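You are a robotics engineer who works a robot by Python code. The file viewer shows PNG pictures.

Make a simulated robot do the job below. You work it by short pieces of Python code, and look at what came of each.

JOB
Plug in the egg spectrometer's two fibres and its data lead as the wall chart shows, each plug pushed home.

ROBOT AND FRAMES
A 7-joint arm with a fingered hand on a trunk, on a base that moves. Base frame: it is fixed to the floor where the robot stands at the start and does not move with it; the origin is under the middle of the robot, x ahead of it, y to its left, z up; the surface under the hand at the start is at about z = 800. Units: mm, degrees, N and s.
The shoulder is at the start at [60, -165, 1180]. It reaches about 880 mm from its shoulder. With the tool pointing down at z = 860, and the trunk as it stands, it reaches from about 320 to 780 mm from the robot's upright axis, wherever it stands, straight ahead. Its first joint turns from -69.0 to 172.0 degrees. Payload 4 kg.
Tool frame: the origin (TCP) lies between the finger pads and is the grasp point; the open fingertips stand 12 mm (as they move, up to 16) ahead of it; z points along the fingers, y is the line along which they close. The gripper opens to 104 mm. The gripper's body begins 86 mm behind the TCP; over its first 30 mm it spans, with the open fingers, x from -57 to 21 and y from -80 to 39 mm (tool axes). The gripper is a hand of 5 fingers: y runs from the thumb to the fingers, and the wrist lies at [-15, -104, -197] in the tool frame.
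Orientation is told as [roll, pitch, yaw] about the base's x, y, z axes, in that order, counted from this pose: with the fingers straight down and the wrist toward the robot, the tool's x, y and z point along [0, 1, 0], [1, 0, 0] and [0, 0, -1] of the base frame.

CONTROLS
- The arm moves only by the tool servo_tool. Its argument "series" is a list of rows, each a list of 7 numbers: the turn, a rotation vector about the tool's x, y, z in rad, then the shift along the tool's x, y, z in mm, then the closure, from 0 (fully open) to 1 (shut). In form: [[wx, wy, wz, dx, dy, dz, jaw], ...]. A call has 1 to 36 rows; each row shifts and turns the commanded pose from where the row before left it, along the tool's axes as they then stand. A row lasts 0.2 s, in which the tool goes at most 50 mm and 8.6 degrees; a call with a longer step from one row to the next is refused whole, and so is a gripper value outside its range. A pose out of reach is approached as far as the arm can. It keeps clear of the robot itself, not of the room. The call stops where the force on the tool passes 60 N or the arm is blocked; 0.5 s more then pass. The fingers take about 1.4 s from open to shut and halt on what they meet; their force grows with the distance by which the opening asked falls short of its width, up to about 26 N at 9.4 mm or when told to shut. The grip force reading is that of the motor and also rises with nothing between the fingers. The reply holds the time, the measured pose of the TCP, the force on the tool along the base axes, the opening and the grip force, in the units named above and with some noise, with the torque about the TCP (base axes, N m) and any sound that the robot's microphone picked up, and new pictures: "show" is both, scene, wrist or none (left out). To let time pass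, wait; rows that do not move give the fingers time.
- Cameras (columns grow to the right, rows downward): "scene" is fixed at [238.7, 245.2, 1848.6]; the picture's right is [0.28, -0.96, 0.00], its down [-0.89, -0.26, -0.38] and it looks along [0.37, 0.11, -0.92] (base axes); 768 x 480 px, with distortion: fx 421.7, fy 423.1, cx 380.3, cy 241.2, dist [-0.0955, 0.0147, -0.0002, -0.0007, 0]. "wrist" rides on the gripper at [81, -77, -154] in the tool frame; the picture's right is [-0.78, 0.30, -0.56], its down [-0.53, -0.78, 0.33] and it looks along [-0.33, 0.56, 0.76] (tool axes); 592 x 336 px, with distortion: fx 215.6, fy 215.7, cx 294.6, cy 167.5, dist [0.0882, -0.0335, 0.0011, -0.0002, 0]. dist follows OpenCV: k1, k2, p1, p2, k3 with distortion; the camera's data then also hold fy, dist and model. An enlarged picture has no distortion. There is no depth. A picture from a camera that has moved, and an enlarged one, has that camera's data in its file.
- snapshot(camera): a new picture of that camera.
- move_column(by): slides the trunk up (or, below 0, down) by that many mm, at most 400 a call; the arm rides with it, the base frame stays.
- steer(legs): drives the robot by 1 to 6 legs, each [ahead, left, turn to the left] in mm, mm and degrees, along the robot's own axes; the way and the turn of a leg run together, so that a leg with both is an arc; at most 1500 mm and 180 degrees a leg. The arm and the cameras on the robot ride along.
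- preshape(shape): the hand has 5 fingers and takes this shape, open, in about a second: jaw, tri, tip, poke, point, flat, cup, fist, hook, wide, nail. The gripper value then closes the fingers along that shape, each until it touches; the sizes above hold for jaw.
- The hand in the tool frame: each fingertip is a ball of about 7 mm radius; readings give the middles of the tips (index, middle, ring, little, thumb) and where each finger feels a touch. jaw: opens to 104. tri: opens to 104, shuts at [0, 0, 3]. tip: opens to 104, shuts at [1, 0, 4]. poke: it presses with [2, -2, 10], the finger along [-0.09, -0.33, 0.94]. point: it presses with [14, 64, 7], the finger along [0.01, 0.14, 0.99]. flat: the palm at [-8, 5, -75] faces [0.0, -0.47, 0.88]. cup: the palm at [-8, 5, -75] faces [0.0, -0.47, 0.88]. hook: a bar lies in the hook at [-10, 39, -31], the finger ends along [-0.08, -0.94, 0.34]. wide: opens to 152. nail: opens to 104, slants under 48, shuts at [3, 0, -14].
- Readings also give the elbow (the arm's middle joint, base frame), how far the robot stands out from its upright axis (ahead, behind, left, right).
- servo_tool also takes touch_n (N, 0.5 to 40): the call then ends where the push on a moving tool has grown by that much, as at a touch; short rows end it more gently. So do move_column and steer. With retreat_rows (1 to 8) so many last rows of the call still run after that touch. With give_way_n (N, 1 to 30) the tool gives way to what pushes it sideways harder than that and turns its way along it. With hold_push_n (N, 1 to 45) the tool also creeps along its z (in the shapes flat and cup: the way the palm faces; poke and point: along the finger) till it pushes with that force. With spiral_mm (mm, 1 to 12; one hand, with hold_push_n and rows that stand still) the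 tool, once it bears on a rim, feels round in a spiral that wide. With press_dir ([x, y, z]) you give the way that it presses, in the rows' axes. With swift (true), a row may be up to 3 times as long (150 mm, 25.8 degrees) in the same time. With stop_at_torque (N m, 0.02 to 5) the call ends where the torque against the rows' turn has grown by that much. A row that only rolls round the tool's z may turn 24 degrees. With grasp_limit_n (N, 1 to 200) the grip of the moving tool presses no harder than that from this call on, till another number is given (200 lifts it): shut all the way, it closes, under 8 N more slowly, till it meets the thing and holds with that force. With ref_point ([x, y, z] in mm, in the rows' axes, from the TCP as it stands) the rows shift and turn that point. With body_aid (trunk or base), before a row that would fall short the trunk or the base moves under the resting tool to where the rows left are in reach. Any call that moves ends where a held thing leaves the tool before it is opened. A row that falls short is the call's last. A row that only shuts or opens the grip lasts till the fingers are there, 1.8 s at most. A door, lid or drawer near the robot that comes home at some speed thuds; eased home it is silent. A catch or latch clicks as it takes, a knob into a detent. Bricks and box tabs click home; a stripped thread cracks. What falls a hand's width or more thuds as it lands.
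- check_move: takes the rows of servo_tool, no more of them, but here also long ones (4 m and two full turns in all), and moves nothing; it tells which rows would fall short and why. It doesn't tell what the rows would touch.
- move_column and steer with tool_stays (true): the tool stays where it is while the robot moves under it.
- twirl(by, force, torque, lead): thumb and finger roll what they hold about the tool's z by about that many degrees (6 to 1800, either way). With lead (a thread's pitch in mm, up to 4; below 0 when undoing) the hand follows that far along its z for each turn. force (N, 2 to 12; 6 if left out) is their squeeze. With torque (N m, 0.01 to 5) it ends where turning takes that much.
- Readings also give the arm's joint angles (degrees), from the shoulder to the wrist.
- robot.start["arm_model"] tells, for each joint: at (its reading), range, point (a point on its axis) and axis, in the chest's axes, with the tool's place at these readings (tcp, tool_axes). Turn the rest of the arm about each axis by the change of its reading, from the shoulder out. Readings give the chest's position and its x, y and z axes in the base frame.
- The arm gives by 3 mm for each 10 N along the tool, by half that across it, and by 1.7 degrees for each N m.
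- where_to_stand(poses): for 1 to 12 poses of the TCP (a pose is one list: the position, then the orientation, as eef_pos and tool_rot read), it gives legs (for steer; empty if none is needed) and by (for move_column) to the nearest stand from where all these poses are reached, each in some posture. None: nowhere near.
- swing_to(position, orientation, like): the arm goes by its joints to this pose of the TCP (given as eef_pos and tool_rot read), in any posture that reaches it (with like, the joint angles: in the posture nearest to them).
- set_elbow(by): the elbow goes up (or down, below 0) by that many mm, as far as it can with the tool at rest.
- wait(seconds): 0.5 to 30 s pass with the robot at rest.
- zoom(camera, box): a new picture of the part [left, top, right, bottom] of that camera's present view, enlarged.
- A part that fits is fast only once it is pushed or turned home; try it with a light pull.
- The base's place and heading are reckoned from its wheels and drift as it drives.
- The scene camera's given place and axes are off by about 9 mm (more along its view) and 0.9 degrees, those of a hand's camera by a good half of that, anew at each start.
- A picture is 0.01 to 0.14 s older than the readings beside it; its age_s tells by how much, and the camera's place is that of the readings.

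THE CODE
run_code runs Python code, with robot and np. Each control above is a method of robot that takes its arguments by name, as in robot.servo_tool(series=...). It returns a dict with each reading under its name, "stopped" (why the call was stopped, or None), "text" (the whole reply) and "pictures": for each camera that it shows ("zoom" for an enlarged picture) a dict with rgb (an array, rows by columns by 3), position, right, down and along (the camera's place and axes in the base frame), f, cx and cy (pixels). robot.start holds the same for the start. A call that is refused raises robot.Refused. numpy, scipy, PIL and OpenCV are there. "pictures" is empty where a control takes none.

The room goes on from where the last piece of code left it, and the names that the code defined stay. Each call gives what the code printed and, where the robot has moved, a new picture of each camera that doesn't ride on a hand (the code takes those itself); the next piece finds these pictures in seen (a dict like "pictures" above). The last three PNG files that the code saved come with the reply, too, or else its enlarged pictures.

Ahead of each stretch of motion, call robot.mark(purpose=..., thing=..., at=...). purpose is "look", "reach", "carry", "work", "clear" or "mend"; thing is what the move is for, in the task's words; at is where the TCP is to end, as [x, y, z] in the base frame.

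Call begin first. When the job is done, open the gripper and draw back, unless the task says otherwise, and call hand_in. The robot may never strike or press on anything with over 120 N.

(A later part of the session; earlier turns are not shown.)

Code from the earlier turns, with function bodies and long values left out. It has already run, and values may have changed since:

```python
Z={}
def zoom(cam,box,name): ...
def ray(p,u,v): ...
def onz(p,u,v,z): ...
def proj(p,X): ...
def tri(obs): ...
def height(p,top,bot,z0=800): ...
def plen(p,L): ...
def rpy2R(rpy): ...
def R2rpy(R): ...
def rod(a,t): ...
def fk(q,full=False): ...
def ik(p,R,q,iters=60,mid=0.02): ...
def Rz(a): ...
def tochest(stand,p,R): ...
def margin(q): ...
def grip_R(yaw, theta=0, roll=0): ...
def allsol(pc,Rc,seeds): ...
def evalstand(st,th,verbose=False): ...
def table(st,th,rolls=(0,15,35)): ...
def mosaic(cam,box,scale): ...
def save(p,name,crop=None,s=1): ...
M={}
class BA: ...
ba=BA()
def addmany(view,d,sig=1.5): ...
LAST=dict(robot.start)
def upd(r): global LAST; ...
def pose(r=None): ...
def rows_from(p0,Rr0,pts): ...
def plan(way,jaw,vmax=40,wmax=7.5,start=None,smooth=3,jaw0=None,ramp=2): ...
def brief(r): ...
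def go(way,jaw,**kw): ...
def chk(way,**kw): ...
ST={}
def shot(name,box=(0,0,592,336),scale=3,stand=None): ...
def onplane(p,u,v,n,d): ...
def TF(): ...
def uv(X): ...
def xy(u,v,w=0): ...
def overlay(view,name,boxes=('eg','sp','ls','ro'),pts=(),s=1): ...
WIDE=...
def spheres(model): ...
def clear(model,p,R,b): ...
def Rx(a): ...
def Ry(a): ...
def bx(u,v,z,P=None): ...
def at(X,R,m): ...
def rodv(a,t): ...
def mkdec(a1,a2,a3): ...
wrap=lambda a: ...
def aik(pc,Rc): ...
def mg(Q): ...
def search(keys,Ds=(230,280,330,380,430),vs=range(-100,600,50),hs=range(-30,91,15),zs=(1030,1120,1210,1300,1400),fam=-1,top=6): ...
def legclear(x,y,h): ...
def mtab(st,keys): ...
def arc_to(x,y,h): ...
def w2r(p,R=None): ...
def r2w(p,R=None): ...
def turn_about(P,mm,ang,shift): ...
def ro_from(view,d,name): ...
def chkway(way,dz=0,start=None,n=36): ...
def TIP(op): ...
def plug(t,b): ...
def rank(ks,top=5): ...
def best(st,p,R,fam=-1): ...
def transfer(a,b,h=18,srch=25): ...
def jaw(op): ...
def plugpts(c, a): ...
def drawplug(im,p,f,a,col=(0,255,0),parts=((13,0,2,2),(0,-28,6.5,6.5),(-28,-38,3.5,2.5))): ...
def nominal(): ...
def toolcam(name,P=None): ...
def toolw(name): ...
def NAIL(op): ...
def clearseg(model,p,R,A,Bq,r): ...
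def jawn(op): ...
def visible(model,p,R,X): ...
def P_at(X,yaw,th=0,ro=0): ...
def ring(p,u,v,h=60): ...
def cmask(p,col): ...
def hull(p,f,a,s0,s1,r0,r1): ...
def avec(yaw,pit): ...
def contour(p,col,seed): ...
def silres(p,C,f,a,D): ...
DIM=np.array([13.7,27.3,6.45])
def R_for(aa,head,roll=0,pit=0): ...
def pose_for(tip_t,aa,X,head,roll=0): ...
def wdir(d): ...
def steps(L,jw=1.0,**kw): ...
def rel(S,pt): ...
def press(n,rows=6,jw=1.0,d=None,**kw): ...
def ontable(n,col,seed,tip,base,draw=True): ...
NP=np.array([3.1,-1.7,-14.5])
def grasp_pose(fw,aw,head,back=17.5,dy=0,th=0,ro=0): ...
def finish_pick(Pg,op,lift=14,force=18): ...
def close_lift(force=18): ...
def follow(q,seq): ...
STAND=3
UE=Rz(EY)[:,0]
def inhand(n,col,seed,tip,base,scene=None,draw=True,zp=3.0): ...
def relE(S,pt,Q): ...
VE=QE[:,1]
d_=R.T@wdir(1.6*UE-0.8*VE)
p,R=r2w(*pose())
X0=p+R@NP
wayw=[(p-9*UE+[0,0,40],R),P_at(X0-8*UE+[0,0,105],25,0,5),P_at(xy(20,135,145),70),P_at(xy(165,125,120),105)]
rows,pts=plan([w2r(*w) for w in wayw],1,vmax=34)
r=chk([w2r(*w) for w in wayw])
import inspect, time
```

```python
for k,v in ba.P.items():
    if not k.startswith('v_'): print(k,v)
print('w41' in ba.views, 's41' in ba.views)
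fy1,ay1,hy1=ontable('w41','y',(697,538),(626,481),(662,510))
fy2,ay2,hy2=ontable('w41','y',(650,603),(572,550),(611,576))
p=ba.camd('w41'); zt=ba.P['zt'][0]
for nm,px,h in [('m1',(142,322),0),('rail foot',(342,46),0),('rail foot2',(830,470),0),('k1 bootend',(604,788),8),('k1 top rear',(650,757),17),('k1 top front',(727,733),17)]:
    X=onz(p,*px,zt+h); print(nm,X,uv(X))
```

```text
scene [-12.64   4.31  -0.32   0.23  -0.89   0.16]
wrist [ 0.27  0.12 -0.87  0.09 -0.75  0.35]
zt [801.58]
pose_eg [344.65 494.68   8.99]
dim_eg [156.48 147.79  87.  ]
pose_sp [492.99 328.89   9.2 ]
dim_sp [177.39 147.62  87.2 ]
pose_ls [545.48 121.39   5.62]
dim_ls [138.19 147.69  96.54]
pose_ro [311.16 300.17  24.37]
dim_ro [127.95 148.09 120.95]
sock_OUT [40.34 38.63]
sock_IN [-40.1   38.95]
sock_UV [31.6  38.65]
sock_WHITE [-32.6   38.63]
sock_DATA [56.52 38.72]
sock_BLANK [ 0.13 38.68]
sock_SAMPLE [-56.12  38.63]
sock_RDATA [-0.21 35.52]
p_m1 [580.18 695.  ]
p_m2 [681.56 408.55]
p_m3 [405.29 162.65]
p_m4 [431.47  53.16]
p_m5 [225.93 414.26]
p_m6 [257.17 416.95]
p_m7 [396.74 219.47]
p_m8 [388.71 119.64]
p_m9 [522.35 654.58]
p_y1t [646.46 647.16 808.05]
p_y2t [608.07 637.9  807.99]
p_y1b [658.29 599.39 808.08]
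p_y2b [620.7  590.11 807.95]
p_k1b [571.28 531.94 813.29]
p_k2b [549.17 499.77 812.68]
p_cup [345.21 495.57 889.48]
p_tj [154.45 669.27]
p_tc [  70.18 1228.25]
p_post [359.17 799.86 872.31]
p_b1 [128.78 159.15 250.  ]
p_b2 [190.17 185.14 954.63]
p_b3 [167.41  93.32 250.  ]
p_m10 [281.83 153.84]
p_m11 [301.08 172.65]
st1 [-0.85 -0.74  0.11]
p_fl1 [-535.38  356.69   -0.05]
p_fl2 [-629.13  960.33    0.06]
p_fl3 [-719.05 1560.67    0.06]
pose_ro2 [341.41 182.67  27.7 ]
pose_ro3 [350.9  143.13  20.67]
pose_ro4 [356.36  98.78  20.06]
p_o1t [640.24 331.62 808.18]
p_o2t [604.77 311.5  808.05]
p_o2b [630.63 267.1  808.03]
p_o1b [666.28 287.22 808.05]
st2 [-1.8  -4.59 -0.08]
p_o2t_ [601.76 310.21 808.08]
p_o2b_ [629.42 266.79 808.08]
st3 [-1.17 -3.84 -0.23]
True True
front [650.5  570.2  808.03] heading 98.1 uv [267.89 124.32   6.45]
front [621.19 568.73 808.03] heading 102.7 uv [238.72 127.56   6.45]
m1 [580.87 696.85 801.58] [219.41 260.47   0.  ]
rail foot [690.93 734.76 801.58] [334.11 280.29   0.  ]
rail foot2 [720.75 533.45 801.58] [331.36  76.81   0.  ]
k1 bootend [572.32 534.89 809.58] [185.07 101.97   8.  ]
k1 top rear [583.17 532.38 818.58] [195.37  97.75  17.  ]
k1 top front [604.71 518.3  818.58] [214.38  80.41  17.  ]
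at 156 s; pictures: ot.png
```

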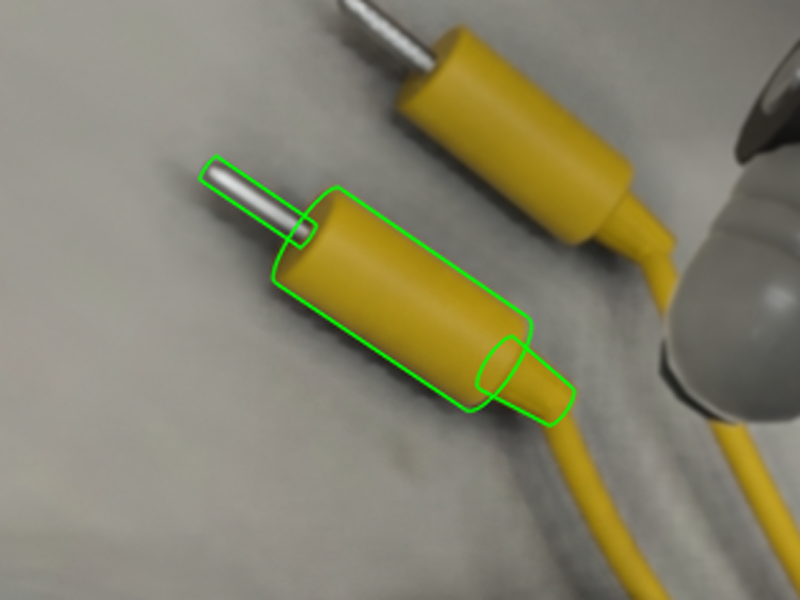

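```python
for k,v in ST.items():
    if v.get('shape') in('nail','tip'): print(k,v['shape'],v['opening'],v['fingertips'][0],v['fingertips'][4],v['eef_pos'],v['tool_rot'])
print(list(Z.keys())[-30:])
p=ba.camd('s41')
save(M['s41'],'a',crop=(200,40,400,220),s=5)
for nm,px,h in [('k2 tip',(322,157),8),('k2 bootend',(281,187),8),('k1 tip',(296,124),8),('k1 bootend',(256,153),8),('rail top near',(500,22),30),('rail foot',(500,42),0)]:
    X=onz(p,*px,zt+h); print(nm,X,uv(X))
```

```text
w11 tip 103.7 [-0.3, 59.3, 2.4] [-0.2, -61.3, 1.1] [561.9, 286.0, 974.7] [15.1, 20.3, 28.7]
w12 tip 100.6 [0.2, 58.7, 2.3] [0.5, -60.7, 1.1] [560.9, 294.0, 972.9] [14.7, 20.3, 28.9]
w13 tip 34.4 [1.1, 21.7, 3.8] [0.0, -23.9, 2.3] [624.7, 288.7, 842.8] [11.8, 2.8, 30.5]
w14 tip 26.6 [-0.4, 19.7, 3.2] [0.1, -20.8, 3.5] [623.1, 291.5, 814.0] [12.4, 2.9, 29.8]
w15 tip 12.3 [1.0, 6.9, 2.7] [0.4, -6.0, 0.2] [622.0, 290.6, 816.6] [12.4, 2.7, 29.7]
w16 tip 0.1 [1.4, 5.7, 5.2] [0.1, -6.1, 2.8] [623.1, 290.0, 827.0] [12.4, 2.9, 29.8]
w17 nail 24.0 [3.2, 16.9, -13.9] [3.3, -21.1, -15.6] [626.4, 291.1, 891.8] [6.1, 4.2, 30.4]
w18 nail 27.7 [2.8, 21.1, -14.1] [1.9, -21.6, -14.9] [623.7, 288.5, 807.2] [-0.1, 2.5, 62.3]
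w21 nail 6.4 [4.0, 9.7, -14.0] [3.0, -12.7, -15.0] [378.6, 246.0, 902.9] [0.3, 0.1, 5.6]
w22 nail 6.4 [4.0, 9.7, -14.0] [3.0, -12.7, -15.0] [378.1, 256.1, 824.6] [1.2, 8.9, -75.1]
w23 nail 6.5 [4.0, 9.7, -14.0] [3.0, -12.7, -15.0] [402.0, 260.7, 829.2] [1.8, 8.9, -75.2]
w24 nail 6.5 [4.0, 9.7, -14.0] [1.3, -13.1, -15.7] [407.5, 261.1, 828.1] [1.3, 8.8, -75.3]
w25 nail 6.5 [4.0, 9.7, -14.0] [1.3, -13.1, -15.7] [412.0, 262.5, 828.4] [1.3, 8.8, -75.5]
w26 nail 24.0 [3.0, 20.1, -14.2] [2.3, -19.7, -15.3] [571.2, 293.2, 910.2] [-0.1, -0.4, 19.9]
w27 nail 24.0 [3.0, 20.1, -14.2] [2.3, -19.7, -15.3] [660.7, 315.8, 814.2] [0.0, 0.3, 34.7]
w28 nail 21.0 [2.4, 17.9, -14.4] [2.1, -17.8, -14.6] [663.0, 315.8, 795.7] [-0.1, -0.4, 34.7]
w29 nail 17.2 [2.7, 15.8, -13.4] [1.7, -16.9, -16.0] [661.1, 313.6, 795.4] [-0.2, -0.3, 34.6]
w30 nail 9.1 [3.7, 11.9, -14.1] [1.8, -12.7, -14.7] [661.6, 314.4, 793.4] [-0.3, -5.2, 34.6]
w31 nail 5.7 [2.2, 8.8, -14.3] [2.9, -11.9, -16.7] [659.2, 313.9, 813.1] [-0.3, -5.1, 34.7]
w33 nail 5.9 [4.1, 8.9, -13.4] [4.2, -12.2, -15.7] [295.3, 306.5, 862.7] [-0.4, 0.2, -47.9]
w33d nail 5.9 [4.1, 8.9, -13.4] [4.2, -12.2, -15.7] [295.3, 306.5, 862.7] [-0.4, 0.2, -47.9]
w34 nail 5.6 [4.4, 8.3, -14.3] [2.7, -12.1, -15.2] [203.3, 435.9, 848.3] [-0.1, 5.0, -53.7]
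w35 nail 5.6 [4.4, 8.3, -14.3] [2.7, -12.1, -15.2] [203.3, 435.9, 848.3] [-0.1, 5.0, -53.7]
w36 nail 5.6 [4.4, 8.3, -14.3] [2.7, -12.1, -15.2] [211.3, 516.0, 828.0] [7.2, 9.8, -79.2]
w38 nail 5.9 [4.4, 8.3, -14.3] [1.2, -12.2, -15.6] [236.3, 520.7, 829.3] [7.3, 9.7, -79.0]
w39 nail 6.0 [5.0, 9.5, -14.0] [0.5, -12.2, -14.9] [245.5, 522.2, 829.1] [7.0, 9.7, -79.4]
w40 nail 5.6 [3.7, 8.2, -13.1] [2.5, -12.4, -14.8] [250.9, 524.3, 830.2] [6.7, 9.7, -79.7]
w41 nail 24.9 [1.8, 20.3, -13.8] [1.5, -19.3, -15.2] [550.8, 557.0, 907.6] [0.0, -0.1, 14.9]
['z1', 'z2', 'z3', 'z4', 'z5', 'z6', 'b', 'z7', 'z8', 'z9', 'h1', 'h2', 'h3', 'f1', 'f2', 'f3', 'h4', 'h5', 'h6', 'z10', 'z11']
k2 tip [586.28 475.71 809.58] [189.38  41.31   8.  ]
k2 bootend [548.62 501.91 809.58] [156.4  73.2   8. ]
k1 tip [610.36 508.84 809.58] [218.45  70.17   8.  ]
k1 bootend [573.21 534.49 809.58] [185.88 101.43   8.  ]
rail top near [752.08 355.04 831.58] [ 333.75 -104.32   30.  ]
rail foot [746.95 352.37 801.58] [ 328.26 -106.13    0.  ]
at 156 s; pictures: a.png
```

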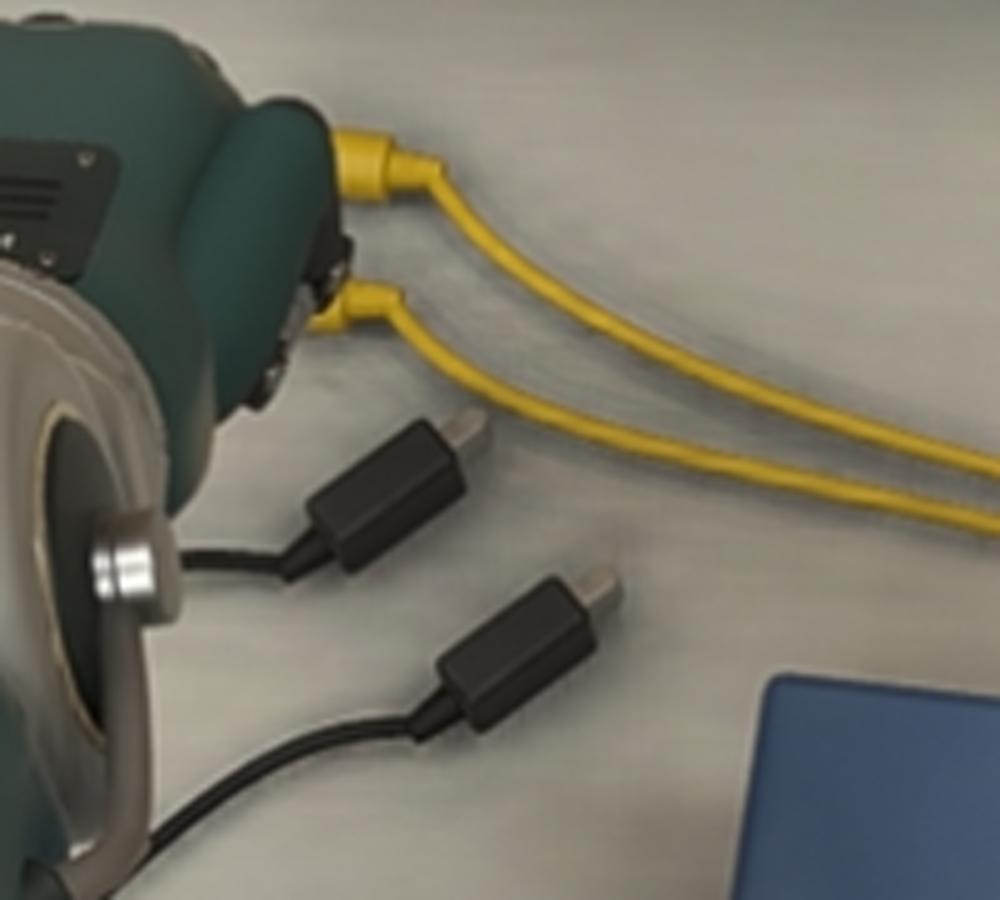

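```python
print(WIDE)
save(M['w13'],'a',s=0.8); save(M['w28'],'b',s=0.8); save(M['w27'],'c',s=0.8)
print(M['w13']['rgb'].shape,M['w28']['rgb'].shape)
```

```text
[[((5.5, 82, -14), 7), ((7, 78, -25), 8), ((9, 65, -47), 9), ((12, 38, -83), 11)], [((-11, 83, -13), 7), ((-11, 86, -29), 8), ((-11, 76, -57), 9), ((-10, 40, -86), 11)], [((-27.5, 83, -16), 7), ((-28, 82, -30), 8), ((-30, 70, -54), 9), ((-30, 36, -84), 11)], [((-46, 76, -36), 7), ((-46, 67, -44), 8), ((-46, 52, -55), 9), ((-47, 25, -78), 11)], [((0, -83, -15), 8), ((0, -67, -30), 11), ((0, -45, -55), 12), ((0, -29, -92), 20)], [((5, 10, -92), 17), ((-42, 10, -92), 16)], [((5, -30, -112), 18), ((-40, -30, -112), 18)]]
(889, 946, 3) (891, 959, 3)
at 156 s; pictures: a.png, b.png, c.png
```

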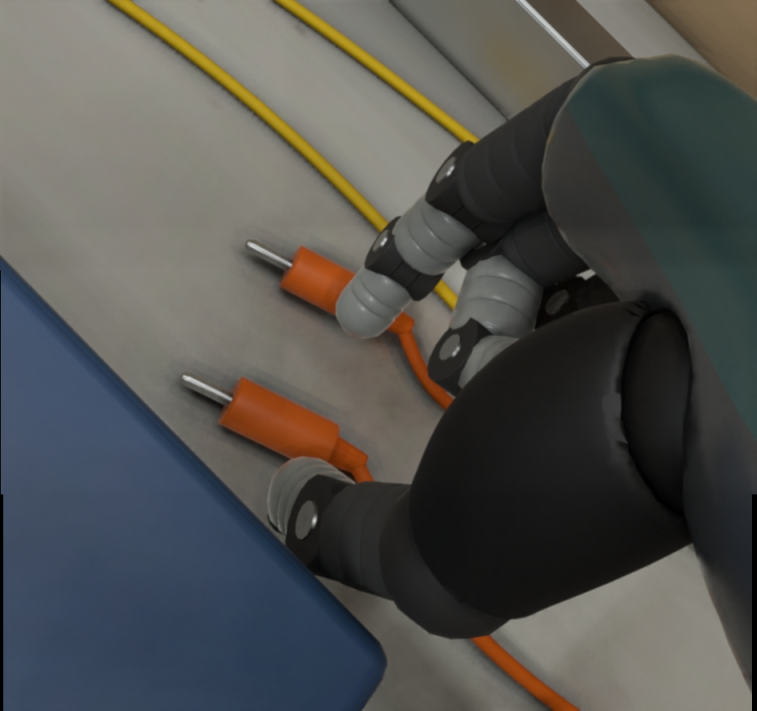

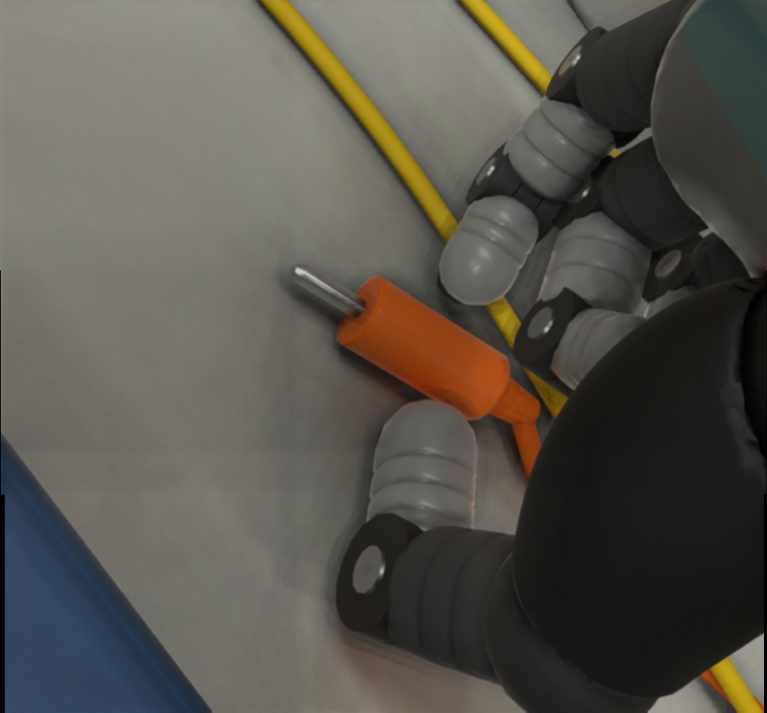

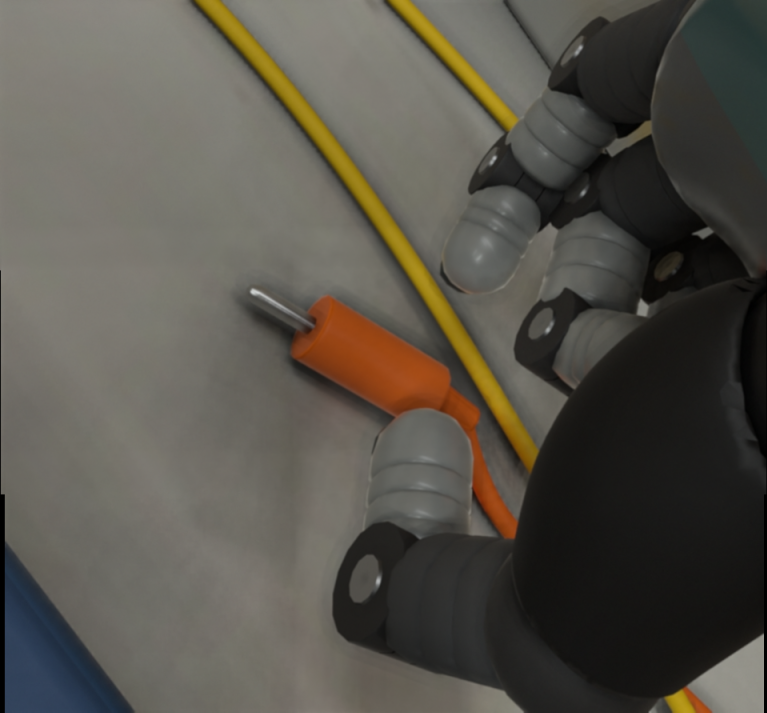

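```python
zt=ba.P['zt'][0]
def shallow(f,a,head,back=15,h=13.5,ro=-5):
    R=grip_R(head,0,ro); X=f-back*a; X=np.r_[X[:2],zt+h]; return (X-R@NP,R)
Ps=shallow(fy2,ay2,hy2-2)
print(R2rpy(Ps[1]))
k1a,k1b=xy(218.5-6.5,70.2+6.2,11),xy(193.2,94.4,11)
print('y1',clearseg(NAIL(20),*Ps,fy1,fy1-27.3*ay1,6.45),'y2',clearseg(NAIL(20),*Ps,fy2,fy2-27.3*ay2,6.45),'k1',clearseg(NAIL(20),*Ps,k1a,k1b,5.5),clear(NAIL(20),*Ps,'table'))
tg,Rt=w2r(*Ps)
robot.mark(purpose='reach',thing='yellow fibre',at=[float(v) for v in tg])
chk([(tg+[-15,0,55],Rt),(tg+[0,0,16],Rt)])
go([(tg+[-15,0,55],Rt),(tg+[0,0,16],Rt)],jawn(20),vmax=30)
shot('w42',(200,100,400,280),5); ba.view('w42',M['w42'],stand=STAND)
p=ba.camd('w42'); print([proj(p,X).round() for X in (fy2-13*ay2,fy2+13.7*ay2,fy2)])
```

```text
[ 0.   -5.   10.73]
y1 (-1.8, 0) y2 (2.9, 4) k1 (4.6, 4) (4.6, 4)
6 rows: every row is in reach
fingertips at the last pose, as now bent (base frame): [[647.0, 562.0, 833.0], [622.0, 547.0, 864.0], [622.0, 529.0, 871.0], [622.0, 518.0, 878.0], [607.0, 554.0, 830.0]]
stop: None | pos [628.3, 555.0, 817.4] rot [0.1, -5.1, 11.2] F [0.5, -0.6, -0.5] T [0.01, -0.01, -0.02] open 20.3 grip 0.0 q [47.6, 64.3, -75.0, 46.5, 105.1, -18.9, -14.6] chest [-142.4, 835.8, 1270.6]
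   > joints allow a turn about the tool's z of: [0.0, 0.0]
   rows 7 err [ 0.17 -1.35  0.62] [ 0.12 -0.08  0.25]
[array([422., 552.]), array([293., 482.]), array([361., 519.])]
at 158 s; pictures: scene, w42.png
```

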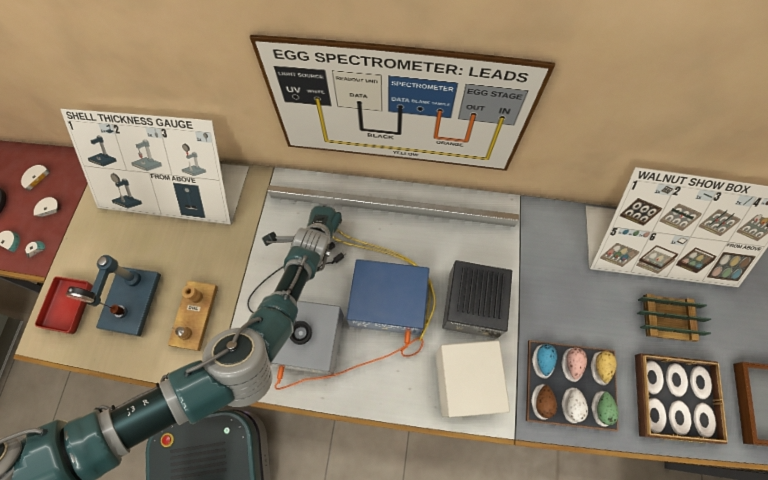

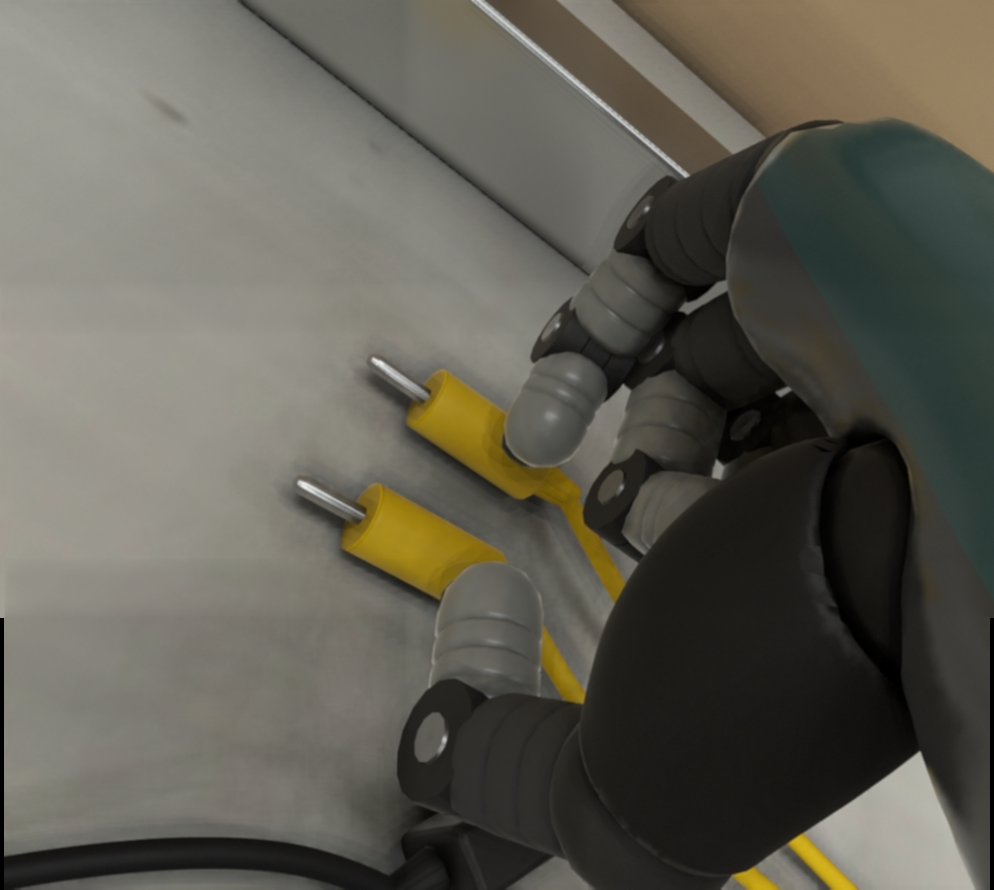

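```python
fy2,ay2,hy2=ontable('w42','y',(415,548),(298,485),(363,518),draw=False)
Ps=shallow(fy2,ay2,hy2-2); tg,Rt=w2r(*Ps)
go([(tg+[0,0,7],Rt),(tg,Rt)],jawn(20),vmax=6,ramp=0,touch_n=2)
r=upd(robot.servo_tool(series=[[0,0,0,0,0,0,1.0]],grasp_limit_n=4)); brief(r); print(r['fingertips'],r.get('touch'))
shot('w43',(200,100,400,280),5); ba.view('w43',M['w43'],stand=STAND)
```

```text
front [621.82 568.69 808.03] heading 102.1 uv [239.34 127.41   6.45]
stop: None | pos [629.8, 558.0, 802.8] rot [-0.2, -5.0, 10.6] F [0.2, -0.1, 0.6] T [0.02, -0.02, -0.03] open 20.3 grip 0.0 q [46.3, 61.6, -73.8, 43.0, 105.9, -18.2, -16.4] chest [-142.4, 836.0, 1270.7]
   > touch: [[2.4, 23.5, -8.8], -, -, -, -]
   > joints allow a turn about the tool's z of: [0.0, 0.0]
   rows 3 err [1.22 1.76 2.02] [-0.2  -0.04  0.25]
stop: None | pos [628.8, 556.1, 802.0] rot [-0.2, -5.0, 10.6] F [-0.3, -1.2, 2.8] T [-0.04, -0.03, 0.02] open 6.4 grip 4.1 q [46.4, 61.7, -73.9, 43.1, 105.9, -18.2, -16.3] chest [-142.9, 836.0, 1270.7]
   > mean force: [0.22, 0.03, 1.13]
   > touch: [[-0.1, 2.6, -9.2], -, -, -, [-1.1, -6.3, -8.1]]
   > joints allow a turn about the tool's z of: [0.0, 0.0]
[[4.1, 8.3, -13.9], [-9.5, -3.1, -52.9], [-25.6, -7.4, -62.0], [-35.8, -6.5, -67.6], [3.3, -13.2, -14.7]] [[-0.1, 2.6, -9.2], None, None, None, [-1.1, -6.3, -8.1]]
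at 161 s; pictures: scene, w43.png
```

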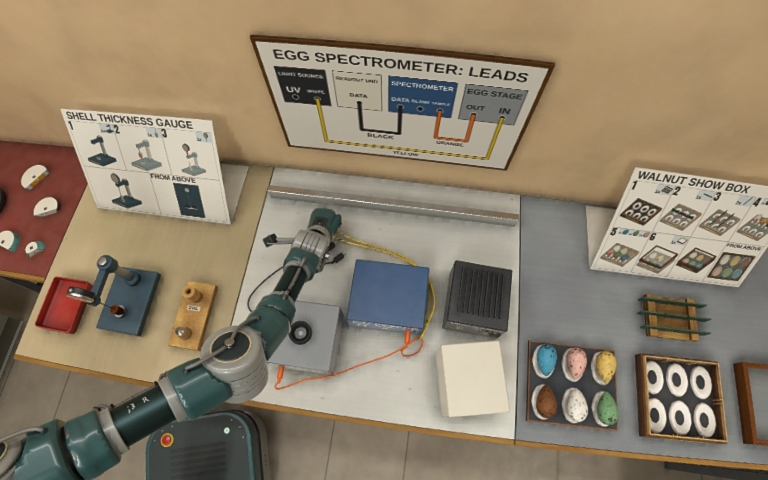

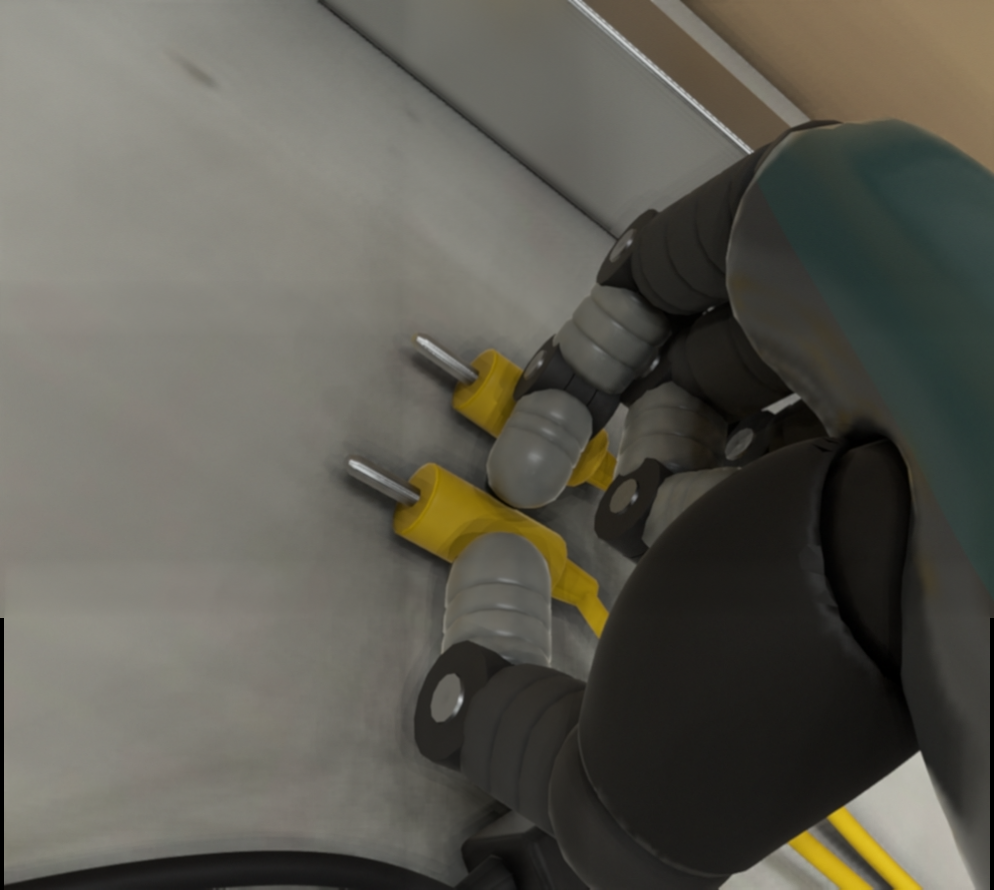

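```python
d=ay2*42+xy(-3,0)-xy(0,0)
robot.mark(purpose='work',thing='yellow fibre',at=[float(v) for v in pose()[0]+wdir(d)])
r=steps([d*0.15,d*0.35,d*0.35,d*0.15]); print(r.get('touch'))
r=upd(robot.servo_tool(series=[[0,0,0,0,0,0,jawn(22)]])); brief(r)
shot('w44',(200,100,400,280),5); ba.view('w44',M['w44'],stand=STAND)
p=ba.camd('w44'); print([proj(p,X+d).round() for X in (fy2-10*ay2,fy2+13.7*ay2,fy2)])
```

```text
stop: stopped in row 4: the held thing left the tool; the commanded pose is now the measured one | pos [619.2, 592.1, 800.6] rot [-0.2, -4.9, 10.6] F [0.5, -0.1, 0.5] T [0.03, -0.01, -0.03] open 0.1 grip 3.9 q [53.1, 63.6, -87.9, 52.2, 88.6, -13.5, 9.7] chest [-142.3, 835.9, 1271.0]
   > joints allow a turn about the tool's z of: [0.0, 0.0]
   > stopped in row 4: the held thing left the tool; the commanded pose is now the measured one
None
stop: None | pos [618.5, 593.2, 800.6] rot [-0.2, -4.9, 10.6] F [0.4, -0.1, 0.5] T [-0.03, -0.01, 0.01] open 21.9 grip 0.1 q [53.2, 63.8, -88.1, 52.6, 87.9, -13.4, 10.6] chest [-142.3, 836.0, 1271.0]
   > mean force: [-0.06, -0.18, -0.1]
   > joints allow a turn about the tool's z of: [0.0, 0.0]
[array([446., 501.]), array([325., 432.]), array([397., 473.])]
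at 164 s; pictures: scene, w44.png
```

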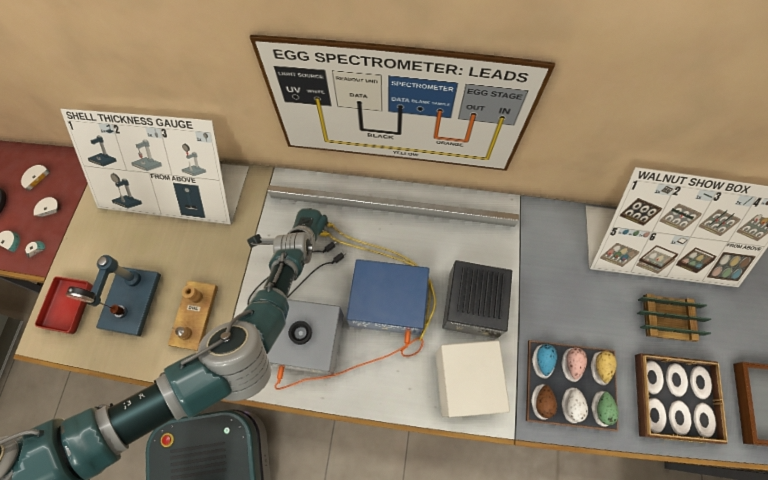

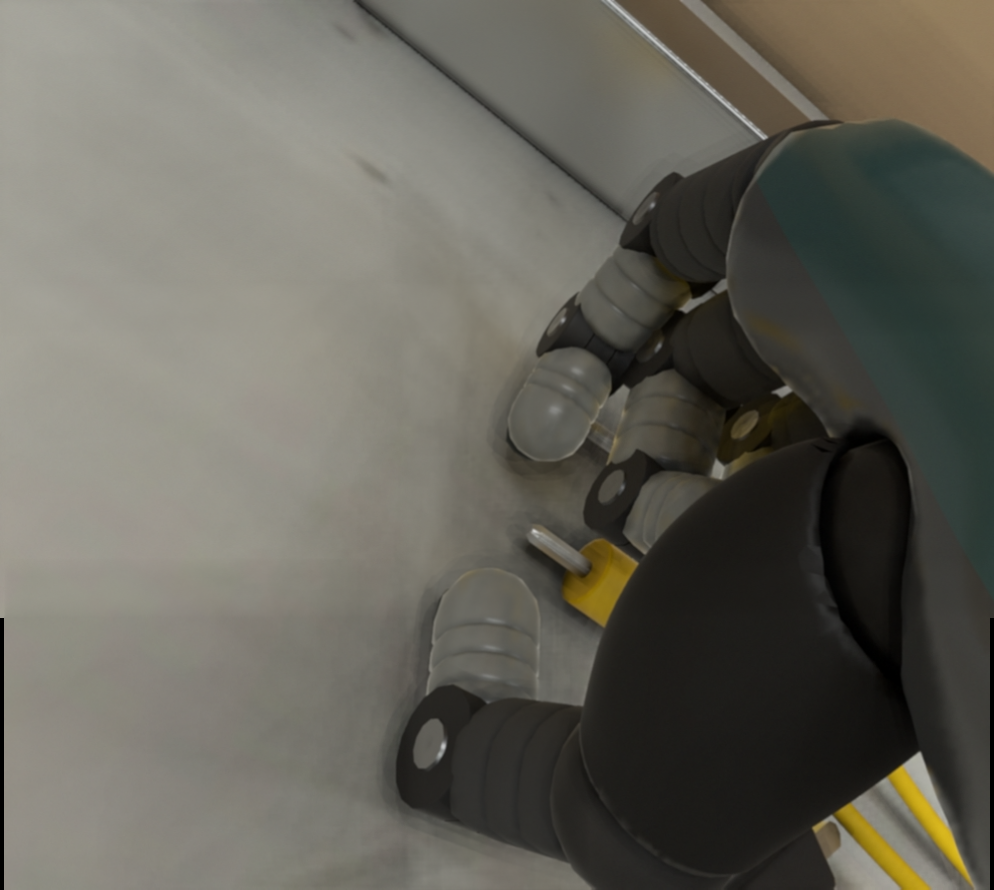

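```python
p=ba.camd('w44')
T=onz(p,532,533,zt+6.45); B=onz(p,584,568,zt+6.45); print(uv(T),uv(B),np.degrees(np.arctan2(*(T-B)[1::-1])))
print(proj(p,fy1+13.7*ay1),proj(p,fy1),proj(p,fy2+13.7*ay2),proj(p,fy2))
M['s44']=mosaic('scene',[240,180,480,400],5); save(M['s44'],'s44'); ba.view('s44',M['s44'])
save(M['w44'],'b',crop=(420,330,760,670),s=3)
```

```text
[238.64 142.     6.45] [238.39 129.96   6.45] 98.03124100010736
[583.98 411.17] [636.45 449.48] [536.   535.56] [595.85 570.3 ]
at 164 s; pictures: s44.png, b.png
```

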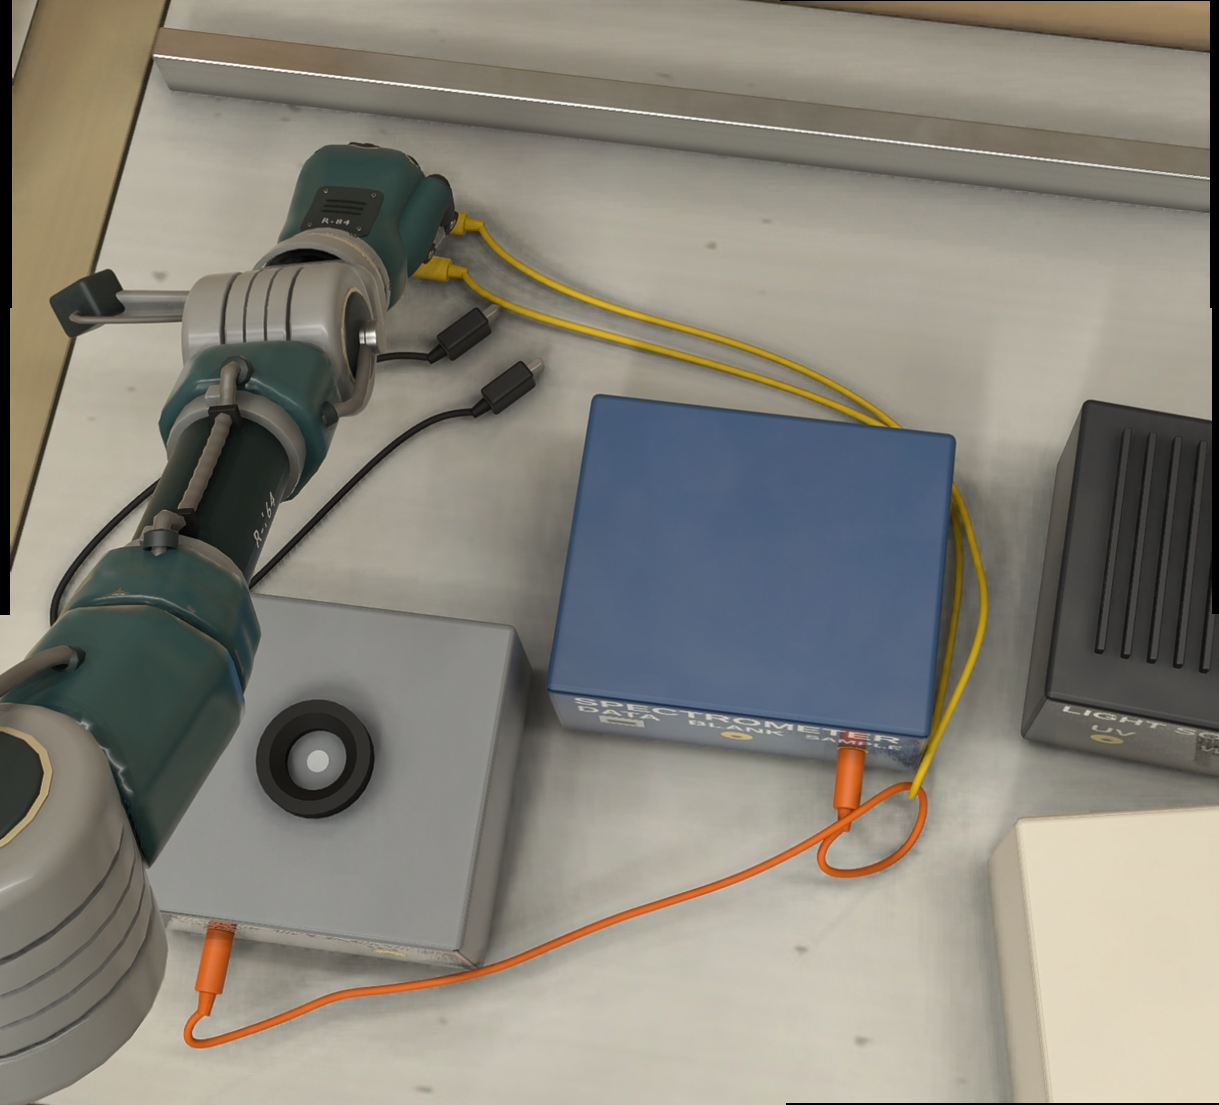

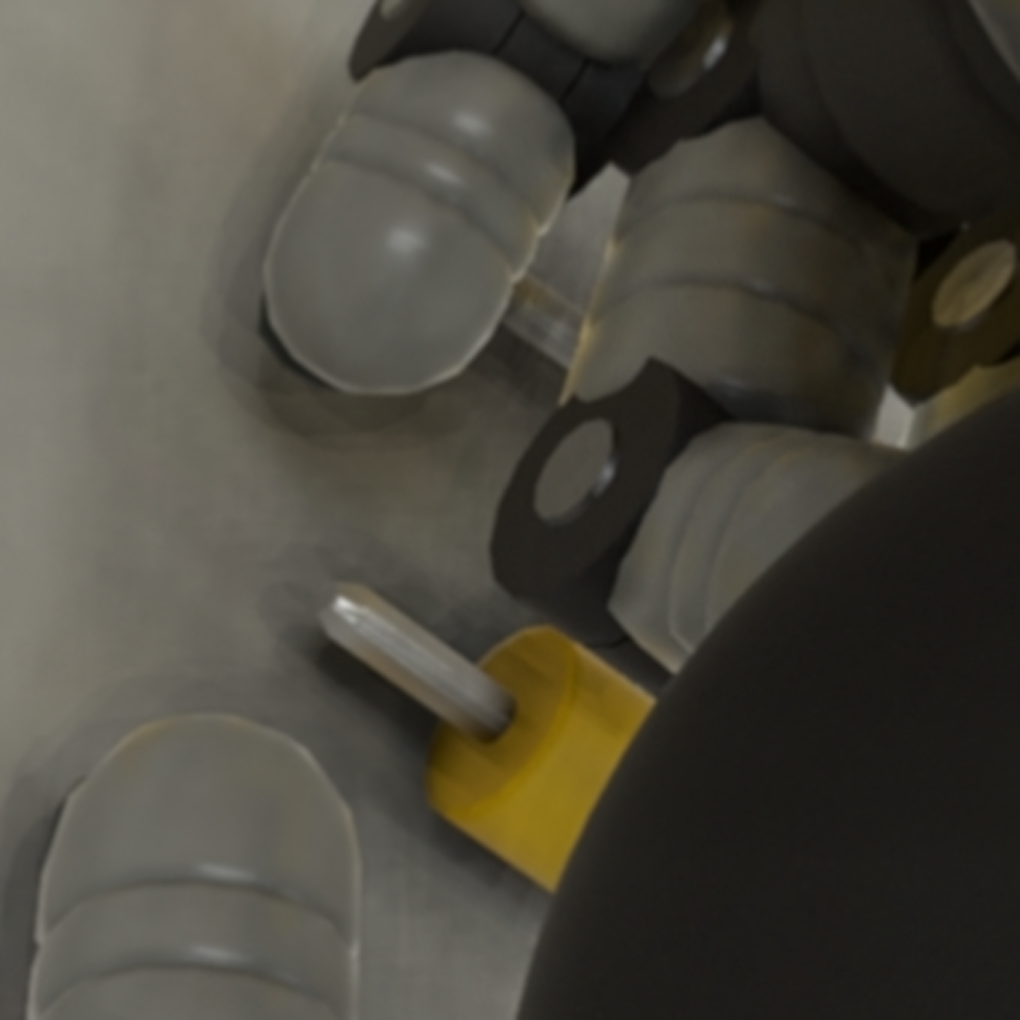

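```python
def PT(u,v,h,yawrel,ro=0,th=0):
    # pinch point at table coords, tool x heading = table heading yawrel
    R=grip_R(TF()[2]+yawrel,th,ro); return (xy(u,v,h)-R@NP,R)
pw,Rw=r2w(*pose()); print(uv(pw+Rw@NP), uv(pw+Rw@np.array(LAST['fingertips'][0])))
way=[PT(234.5,141,10.8,86),PT(235,125,10.8,77),PT(236.3,108.5,10.8,65)]
for P in way: print('y2',clearseg(NAIL(22),*P,fy2,fy2-27.3*ay2,6.45),'k1',clearseg(NAIL(22),*P,k1a,k1b,5.5),uv(P[0]+P[1]@[3,18,-14]))
robot.mark(purpose='work',thing='yellow fibre',at=[float(v) for v in w2r(*way[-1])[0]])
r=go([w2r(*P) for P in way],jawn(22),vmax=6,wmax=4,ramp=0,touch_n=3)
shot('w45',(200,100,400,280),5); ba.view('w45',M['w45'],stand=STAND)
M['s45']=mosaic('scene',[280,200,408,280],6); save(M['s45'],'s45'); ba.view('s45',M['s45'])
```

```text
[236.22 150.59  13.31] [257.53 149.72  14.34]
y2 (5.4, 0) k1 (32.6, 3) [254.15 139.53  10.3 ]
y2 (0.5, 0) k1 (24.8, 4) [254.17 120.47  10.3 ]
y2 (-0.4, 0) k1 (16.8, 4) [254.11 100.08  10.3 ]
stop: None | pos [622.2, 548.7, 798.4] rot [0.1, 0.0, -15.5] F [0.4, -0.3, 0.4] T [-0.02, 0.01, -0.01] open 21.9 grip 0.0 q [56.4, 61.4, -90.8, 48.7, 62.0, -27.5, 55.8] chest [-142.3, 836.1, 1271.0]
   > joints allow a turn about the tool's z of: [60.0, 0.0]
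   rows 8 err [-0.62 -2.11  0.52] [ 0.1  -0.03  0.07]
at 167 s; pictures: scene, w45.png, s45.png
```

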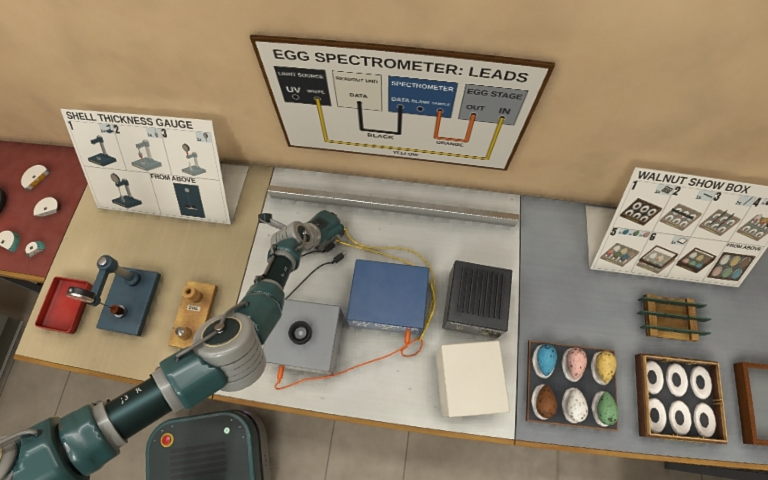

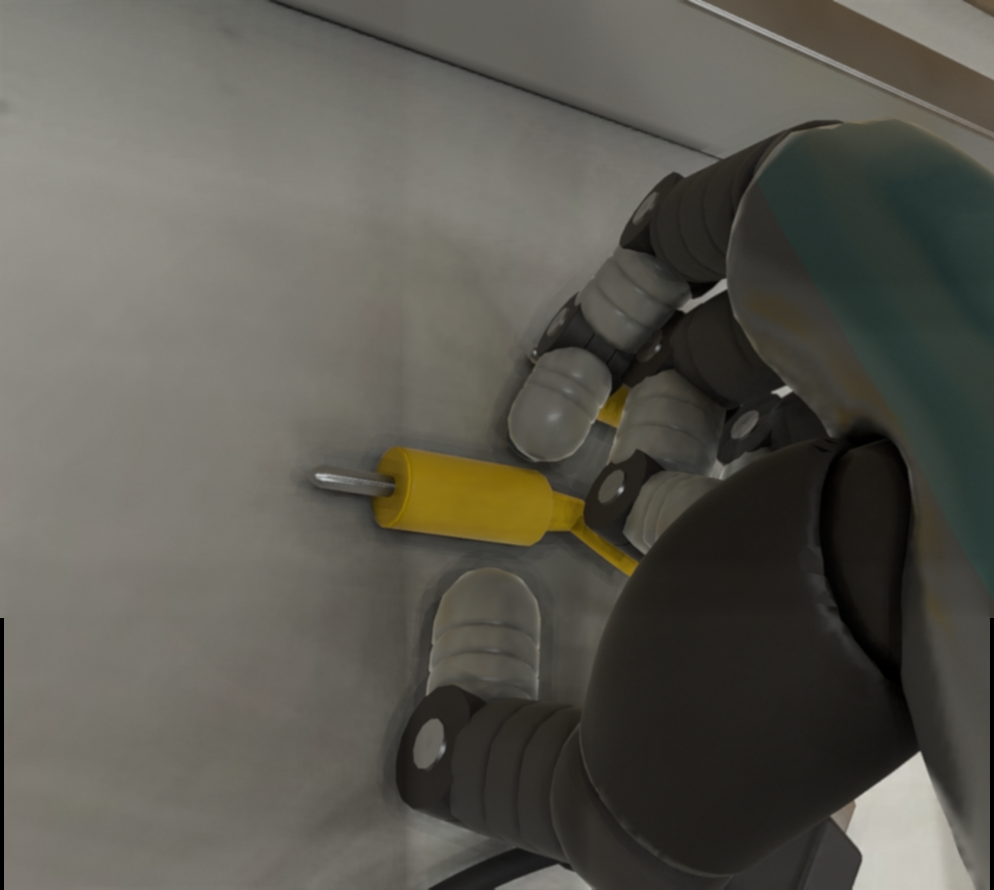

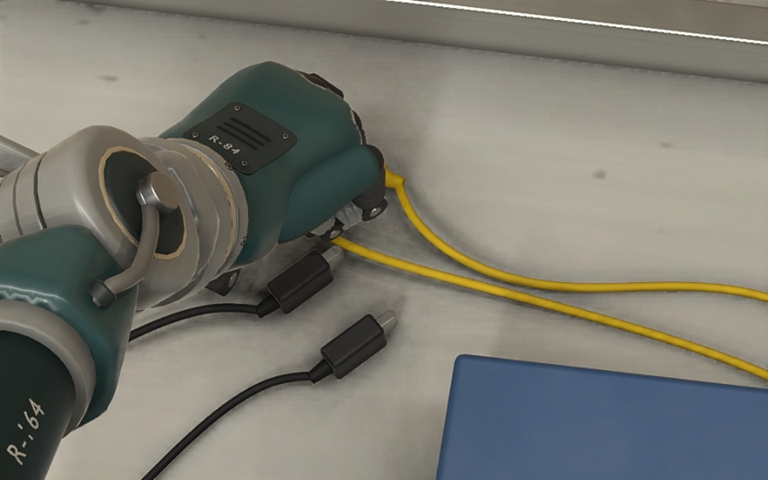

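```python
fy2,ay2,hy2=ontable('w45','y',(460,495),(314,479),(390,488))
p=ba.camd('w45'); T1=onz(p,533,354,zt+6.45); print('y1 tip',uv(T1))
Pg=grasp_pose(fy2,ay2,hy2-3,back=16.5)
print(uv(Pg[0]+Pg[1]@NP), clearseg(NAIL(22),*Pg,T1,T1-13*ay1,1.6), clearseg(NAIL(22),*Pg,k1a,k1b,5.5))
```

```text
front [622.14 569.93 808.03] heading 96.6 uv [239.85 128.59   6.45]
y1 tip [266.77  98.42   6.45]
[239.1  112.11   6.6 ] (3.0, 0) (7.3, 4)
at 167 s; pictures: ot.png
```

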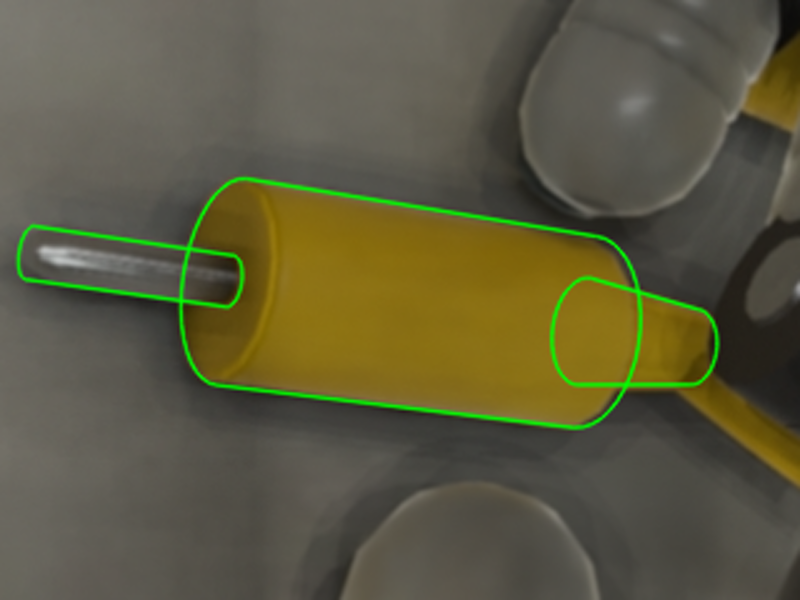

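```python
Pg=grasp_pose(fy2,ay2,hy2-1,back=17.3)
tg,Rt=w2r(*Pg)
robot.mark(purpose='reach',thing='yellow fibre',at=[float(v) for v in tg])
go([(tg+[0,0,3.0],Rt)],jawn(22),vmax=6,wmax=6,ramp=0)
r=upd(robot.servo_tool(series=[[0,0,0,0,0,0,jawn(22)]]*5,hold_push_n=3)); brief(r); print(r['fingertips'])
if r['eef_pos'][2]<795:
    ok=close_lift()
shot('w46',(230,130,400,280),6); ba.view('w46',M['w46'],stand=STAND)
```

```text
stop: None | pos [626.9, 556.1, 797.3] rot [0.0, -0.3, 6.1] F [0.6, -0.4, -0.1] T [0.0, -0.01, 0.01] open 21.9 grip 0.0 q [50.6, 59.8, -79.4, 40.2, 99.3, -22.6, -4.5] chest [-142.3, 836.0, 1271.0]
   > joints allow a turn about the tool's z of: [0.0, 0.0]
   rows 4 err [0.62 1.54 0.62] [ 0.03 -0.3   0.27]
stop: None | pos [626.8, 556.7, 793.4] rot [0.0, -0.3, 6.1] F [-0.7, 0.2, 4.3] T [0.01, -0.01, -0.02] open 22.6 grip 0.0 q [50.1, 58.9, -78.6, 38.8, 100.2, -22.7, -6.1] chest [-143.7, 836.7, 1273.3]
   > mean force: [0.0, -0.01, 1.69]
   > touch: [[5.9, 14.1, -6.9], -, -, -, [2.7, -18.7, -7.1]]
   > joints allow a turn about the tool's z of: [0.0, 0.0]
[[1.7, 17.9, -14.3], [-9.2, -4.1, -47.3], [-25.2, -6.5, -54.2], [-35.7, -7.6, -61.9], [2.4, -19.5, -15.6]]
stop: None | pos [627.1, 557.0, 793.3] rot [0.0, -0.3, 6.1] F [0.7, -0.1, 2.2] T [-0.01, -0.02, -0.01] open 11.1 grip 5.5 q [50.1, 59.0, -78.6, 39.1, 100.1, -22.6, -5.8] chest [-142.2, 835.8, 1271.4]
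   > mean force: [0.9, 0.4, 3.22]
   > touch: [[3.7, 9.4, -11.8], -, -, -, [1.8, -9.1, -14.2]]
   > joints allow a turn about the tool's z of: [0.0, 0.0]
[[3.8, 10.8, -14.2], [-8.8, -3.4, -47.5], [-24.4, -7.0, -55.8], [-35.7, -7.6, -61.9], [2.0, -15.1, -15.4]]
stop: None | pos [628.4, 555.8, 801.1] rot [0.0, -0.2, 6.1] F [0.3, -0.5, -0.6] T [0.02, 0.01, -0.01] open 7.6 grip 10.3 q [51.0, 60.5, -79.4, 41.3, 98.2, -23.1, -3.3] chest [-142.0, 835.5, 1271.5]
   > touch: [[2.7, 5.2, -14.5], -, -, -, [2.8, -8.2, -14.9]]
   > joints allow a turn about the tool's z of: [0.0, 0.0]
stop: None | pos [627.6, 555.8, 812.7] rot [-0.1, -0.3, 6.1] F [-0.9, 0.4, -0.3] T [-0.01, -0.03, -0.04] open 6.3 grip 18.3 q [52.3, 62.2, -80.5, 44.2, 95.5, -23.5, 0.3] chest [-142.2, 835.5, 1271.5]
   > touch: [[2.7, 5.3, -13.9], -, -, -, [1.2, -7.4, -15.2]]
   > joints allow a turn about the tool's z of: [0.0, 0.0]
[[3.6, 9.0, -14.3], [-8.1, -1.6, -57.5], [-24.7, -4.6, -66.8], [-36.6, -4.9, -71.0], [0.6, -11.7, -15.9]]
at 173 s; pictures: scene, w46.png
```

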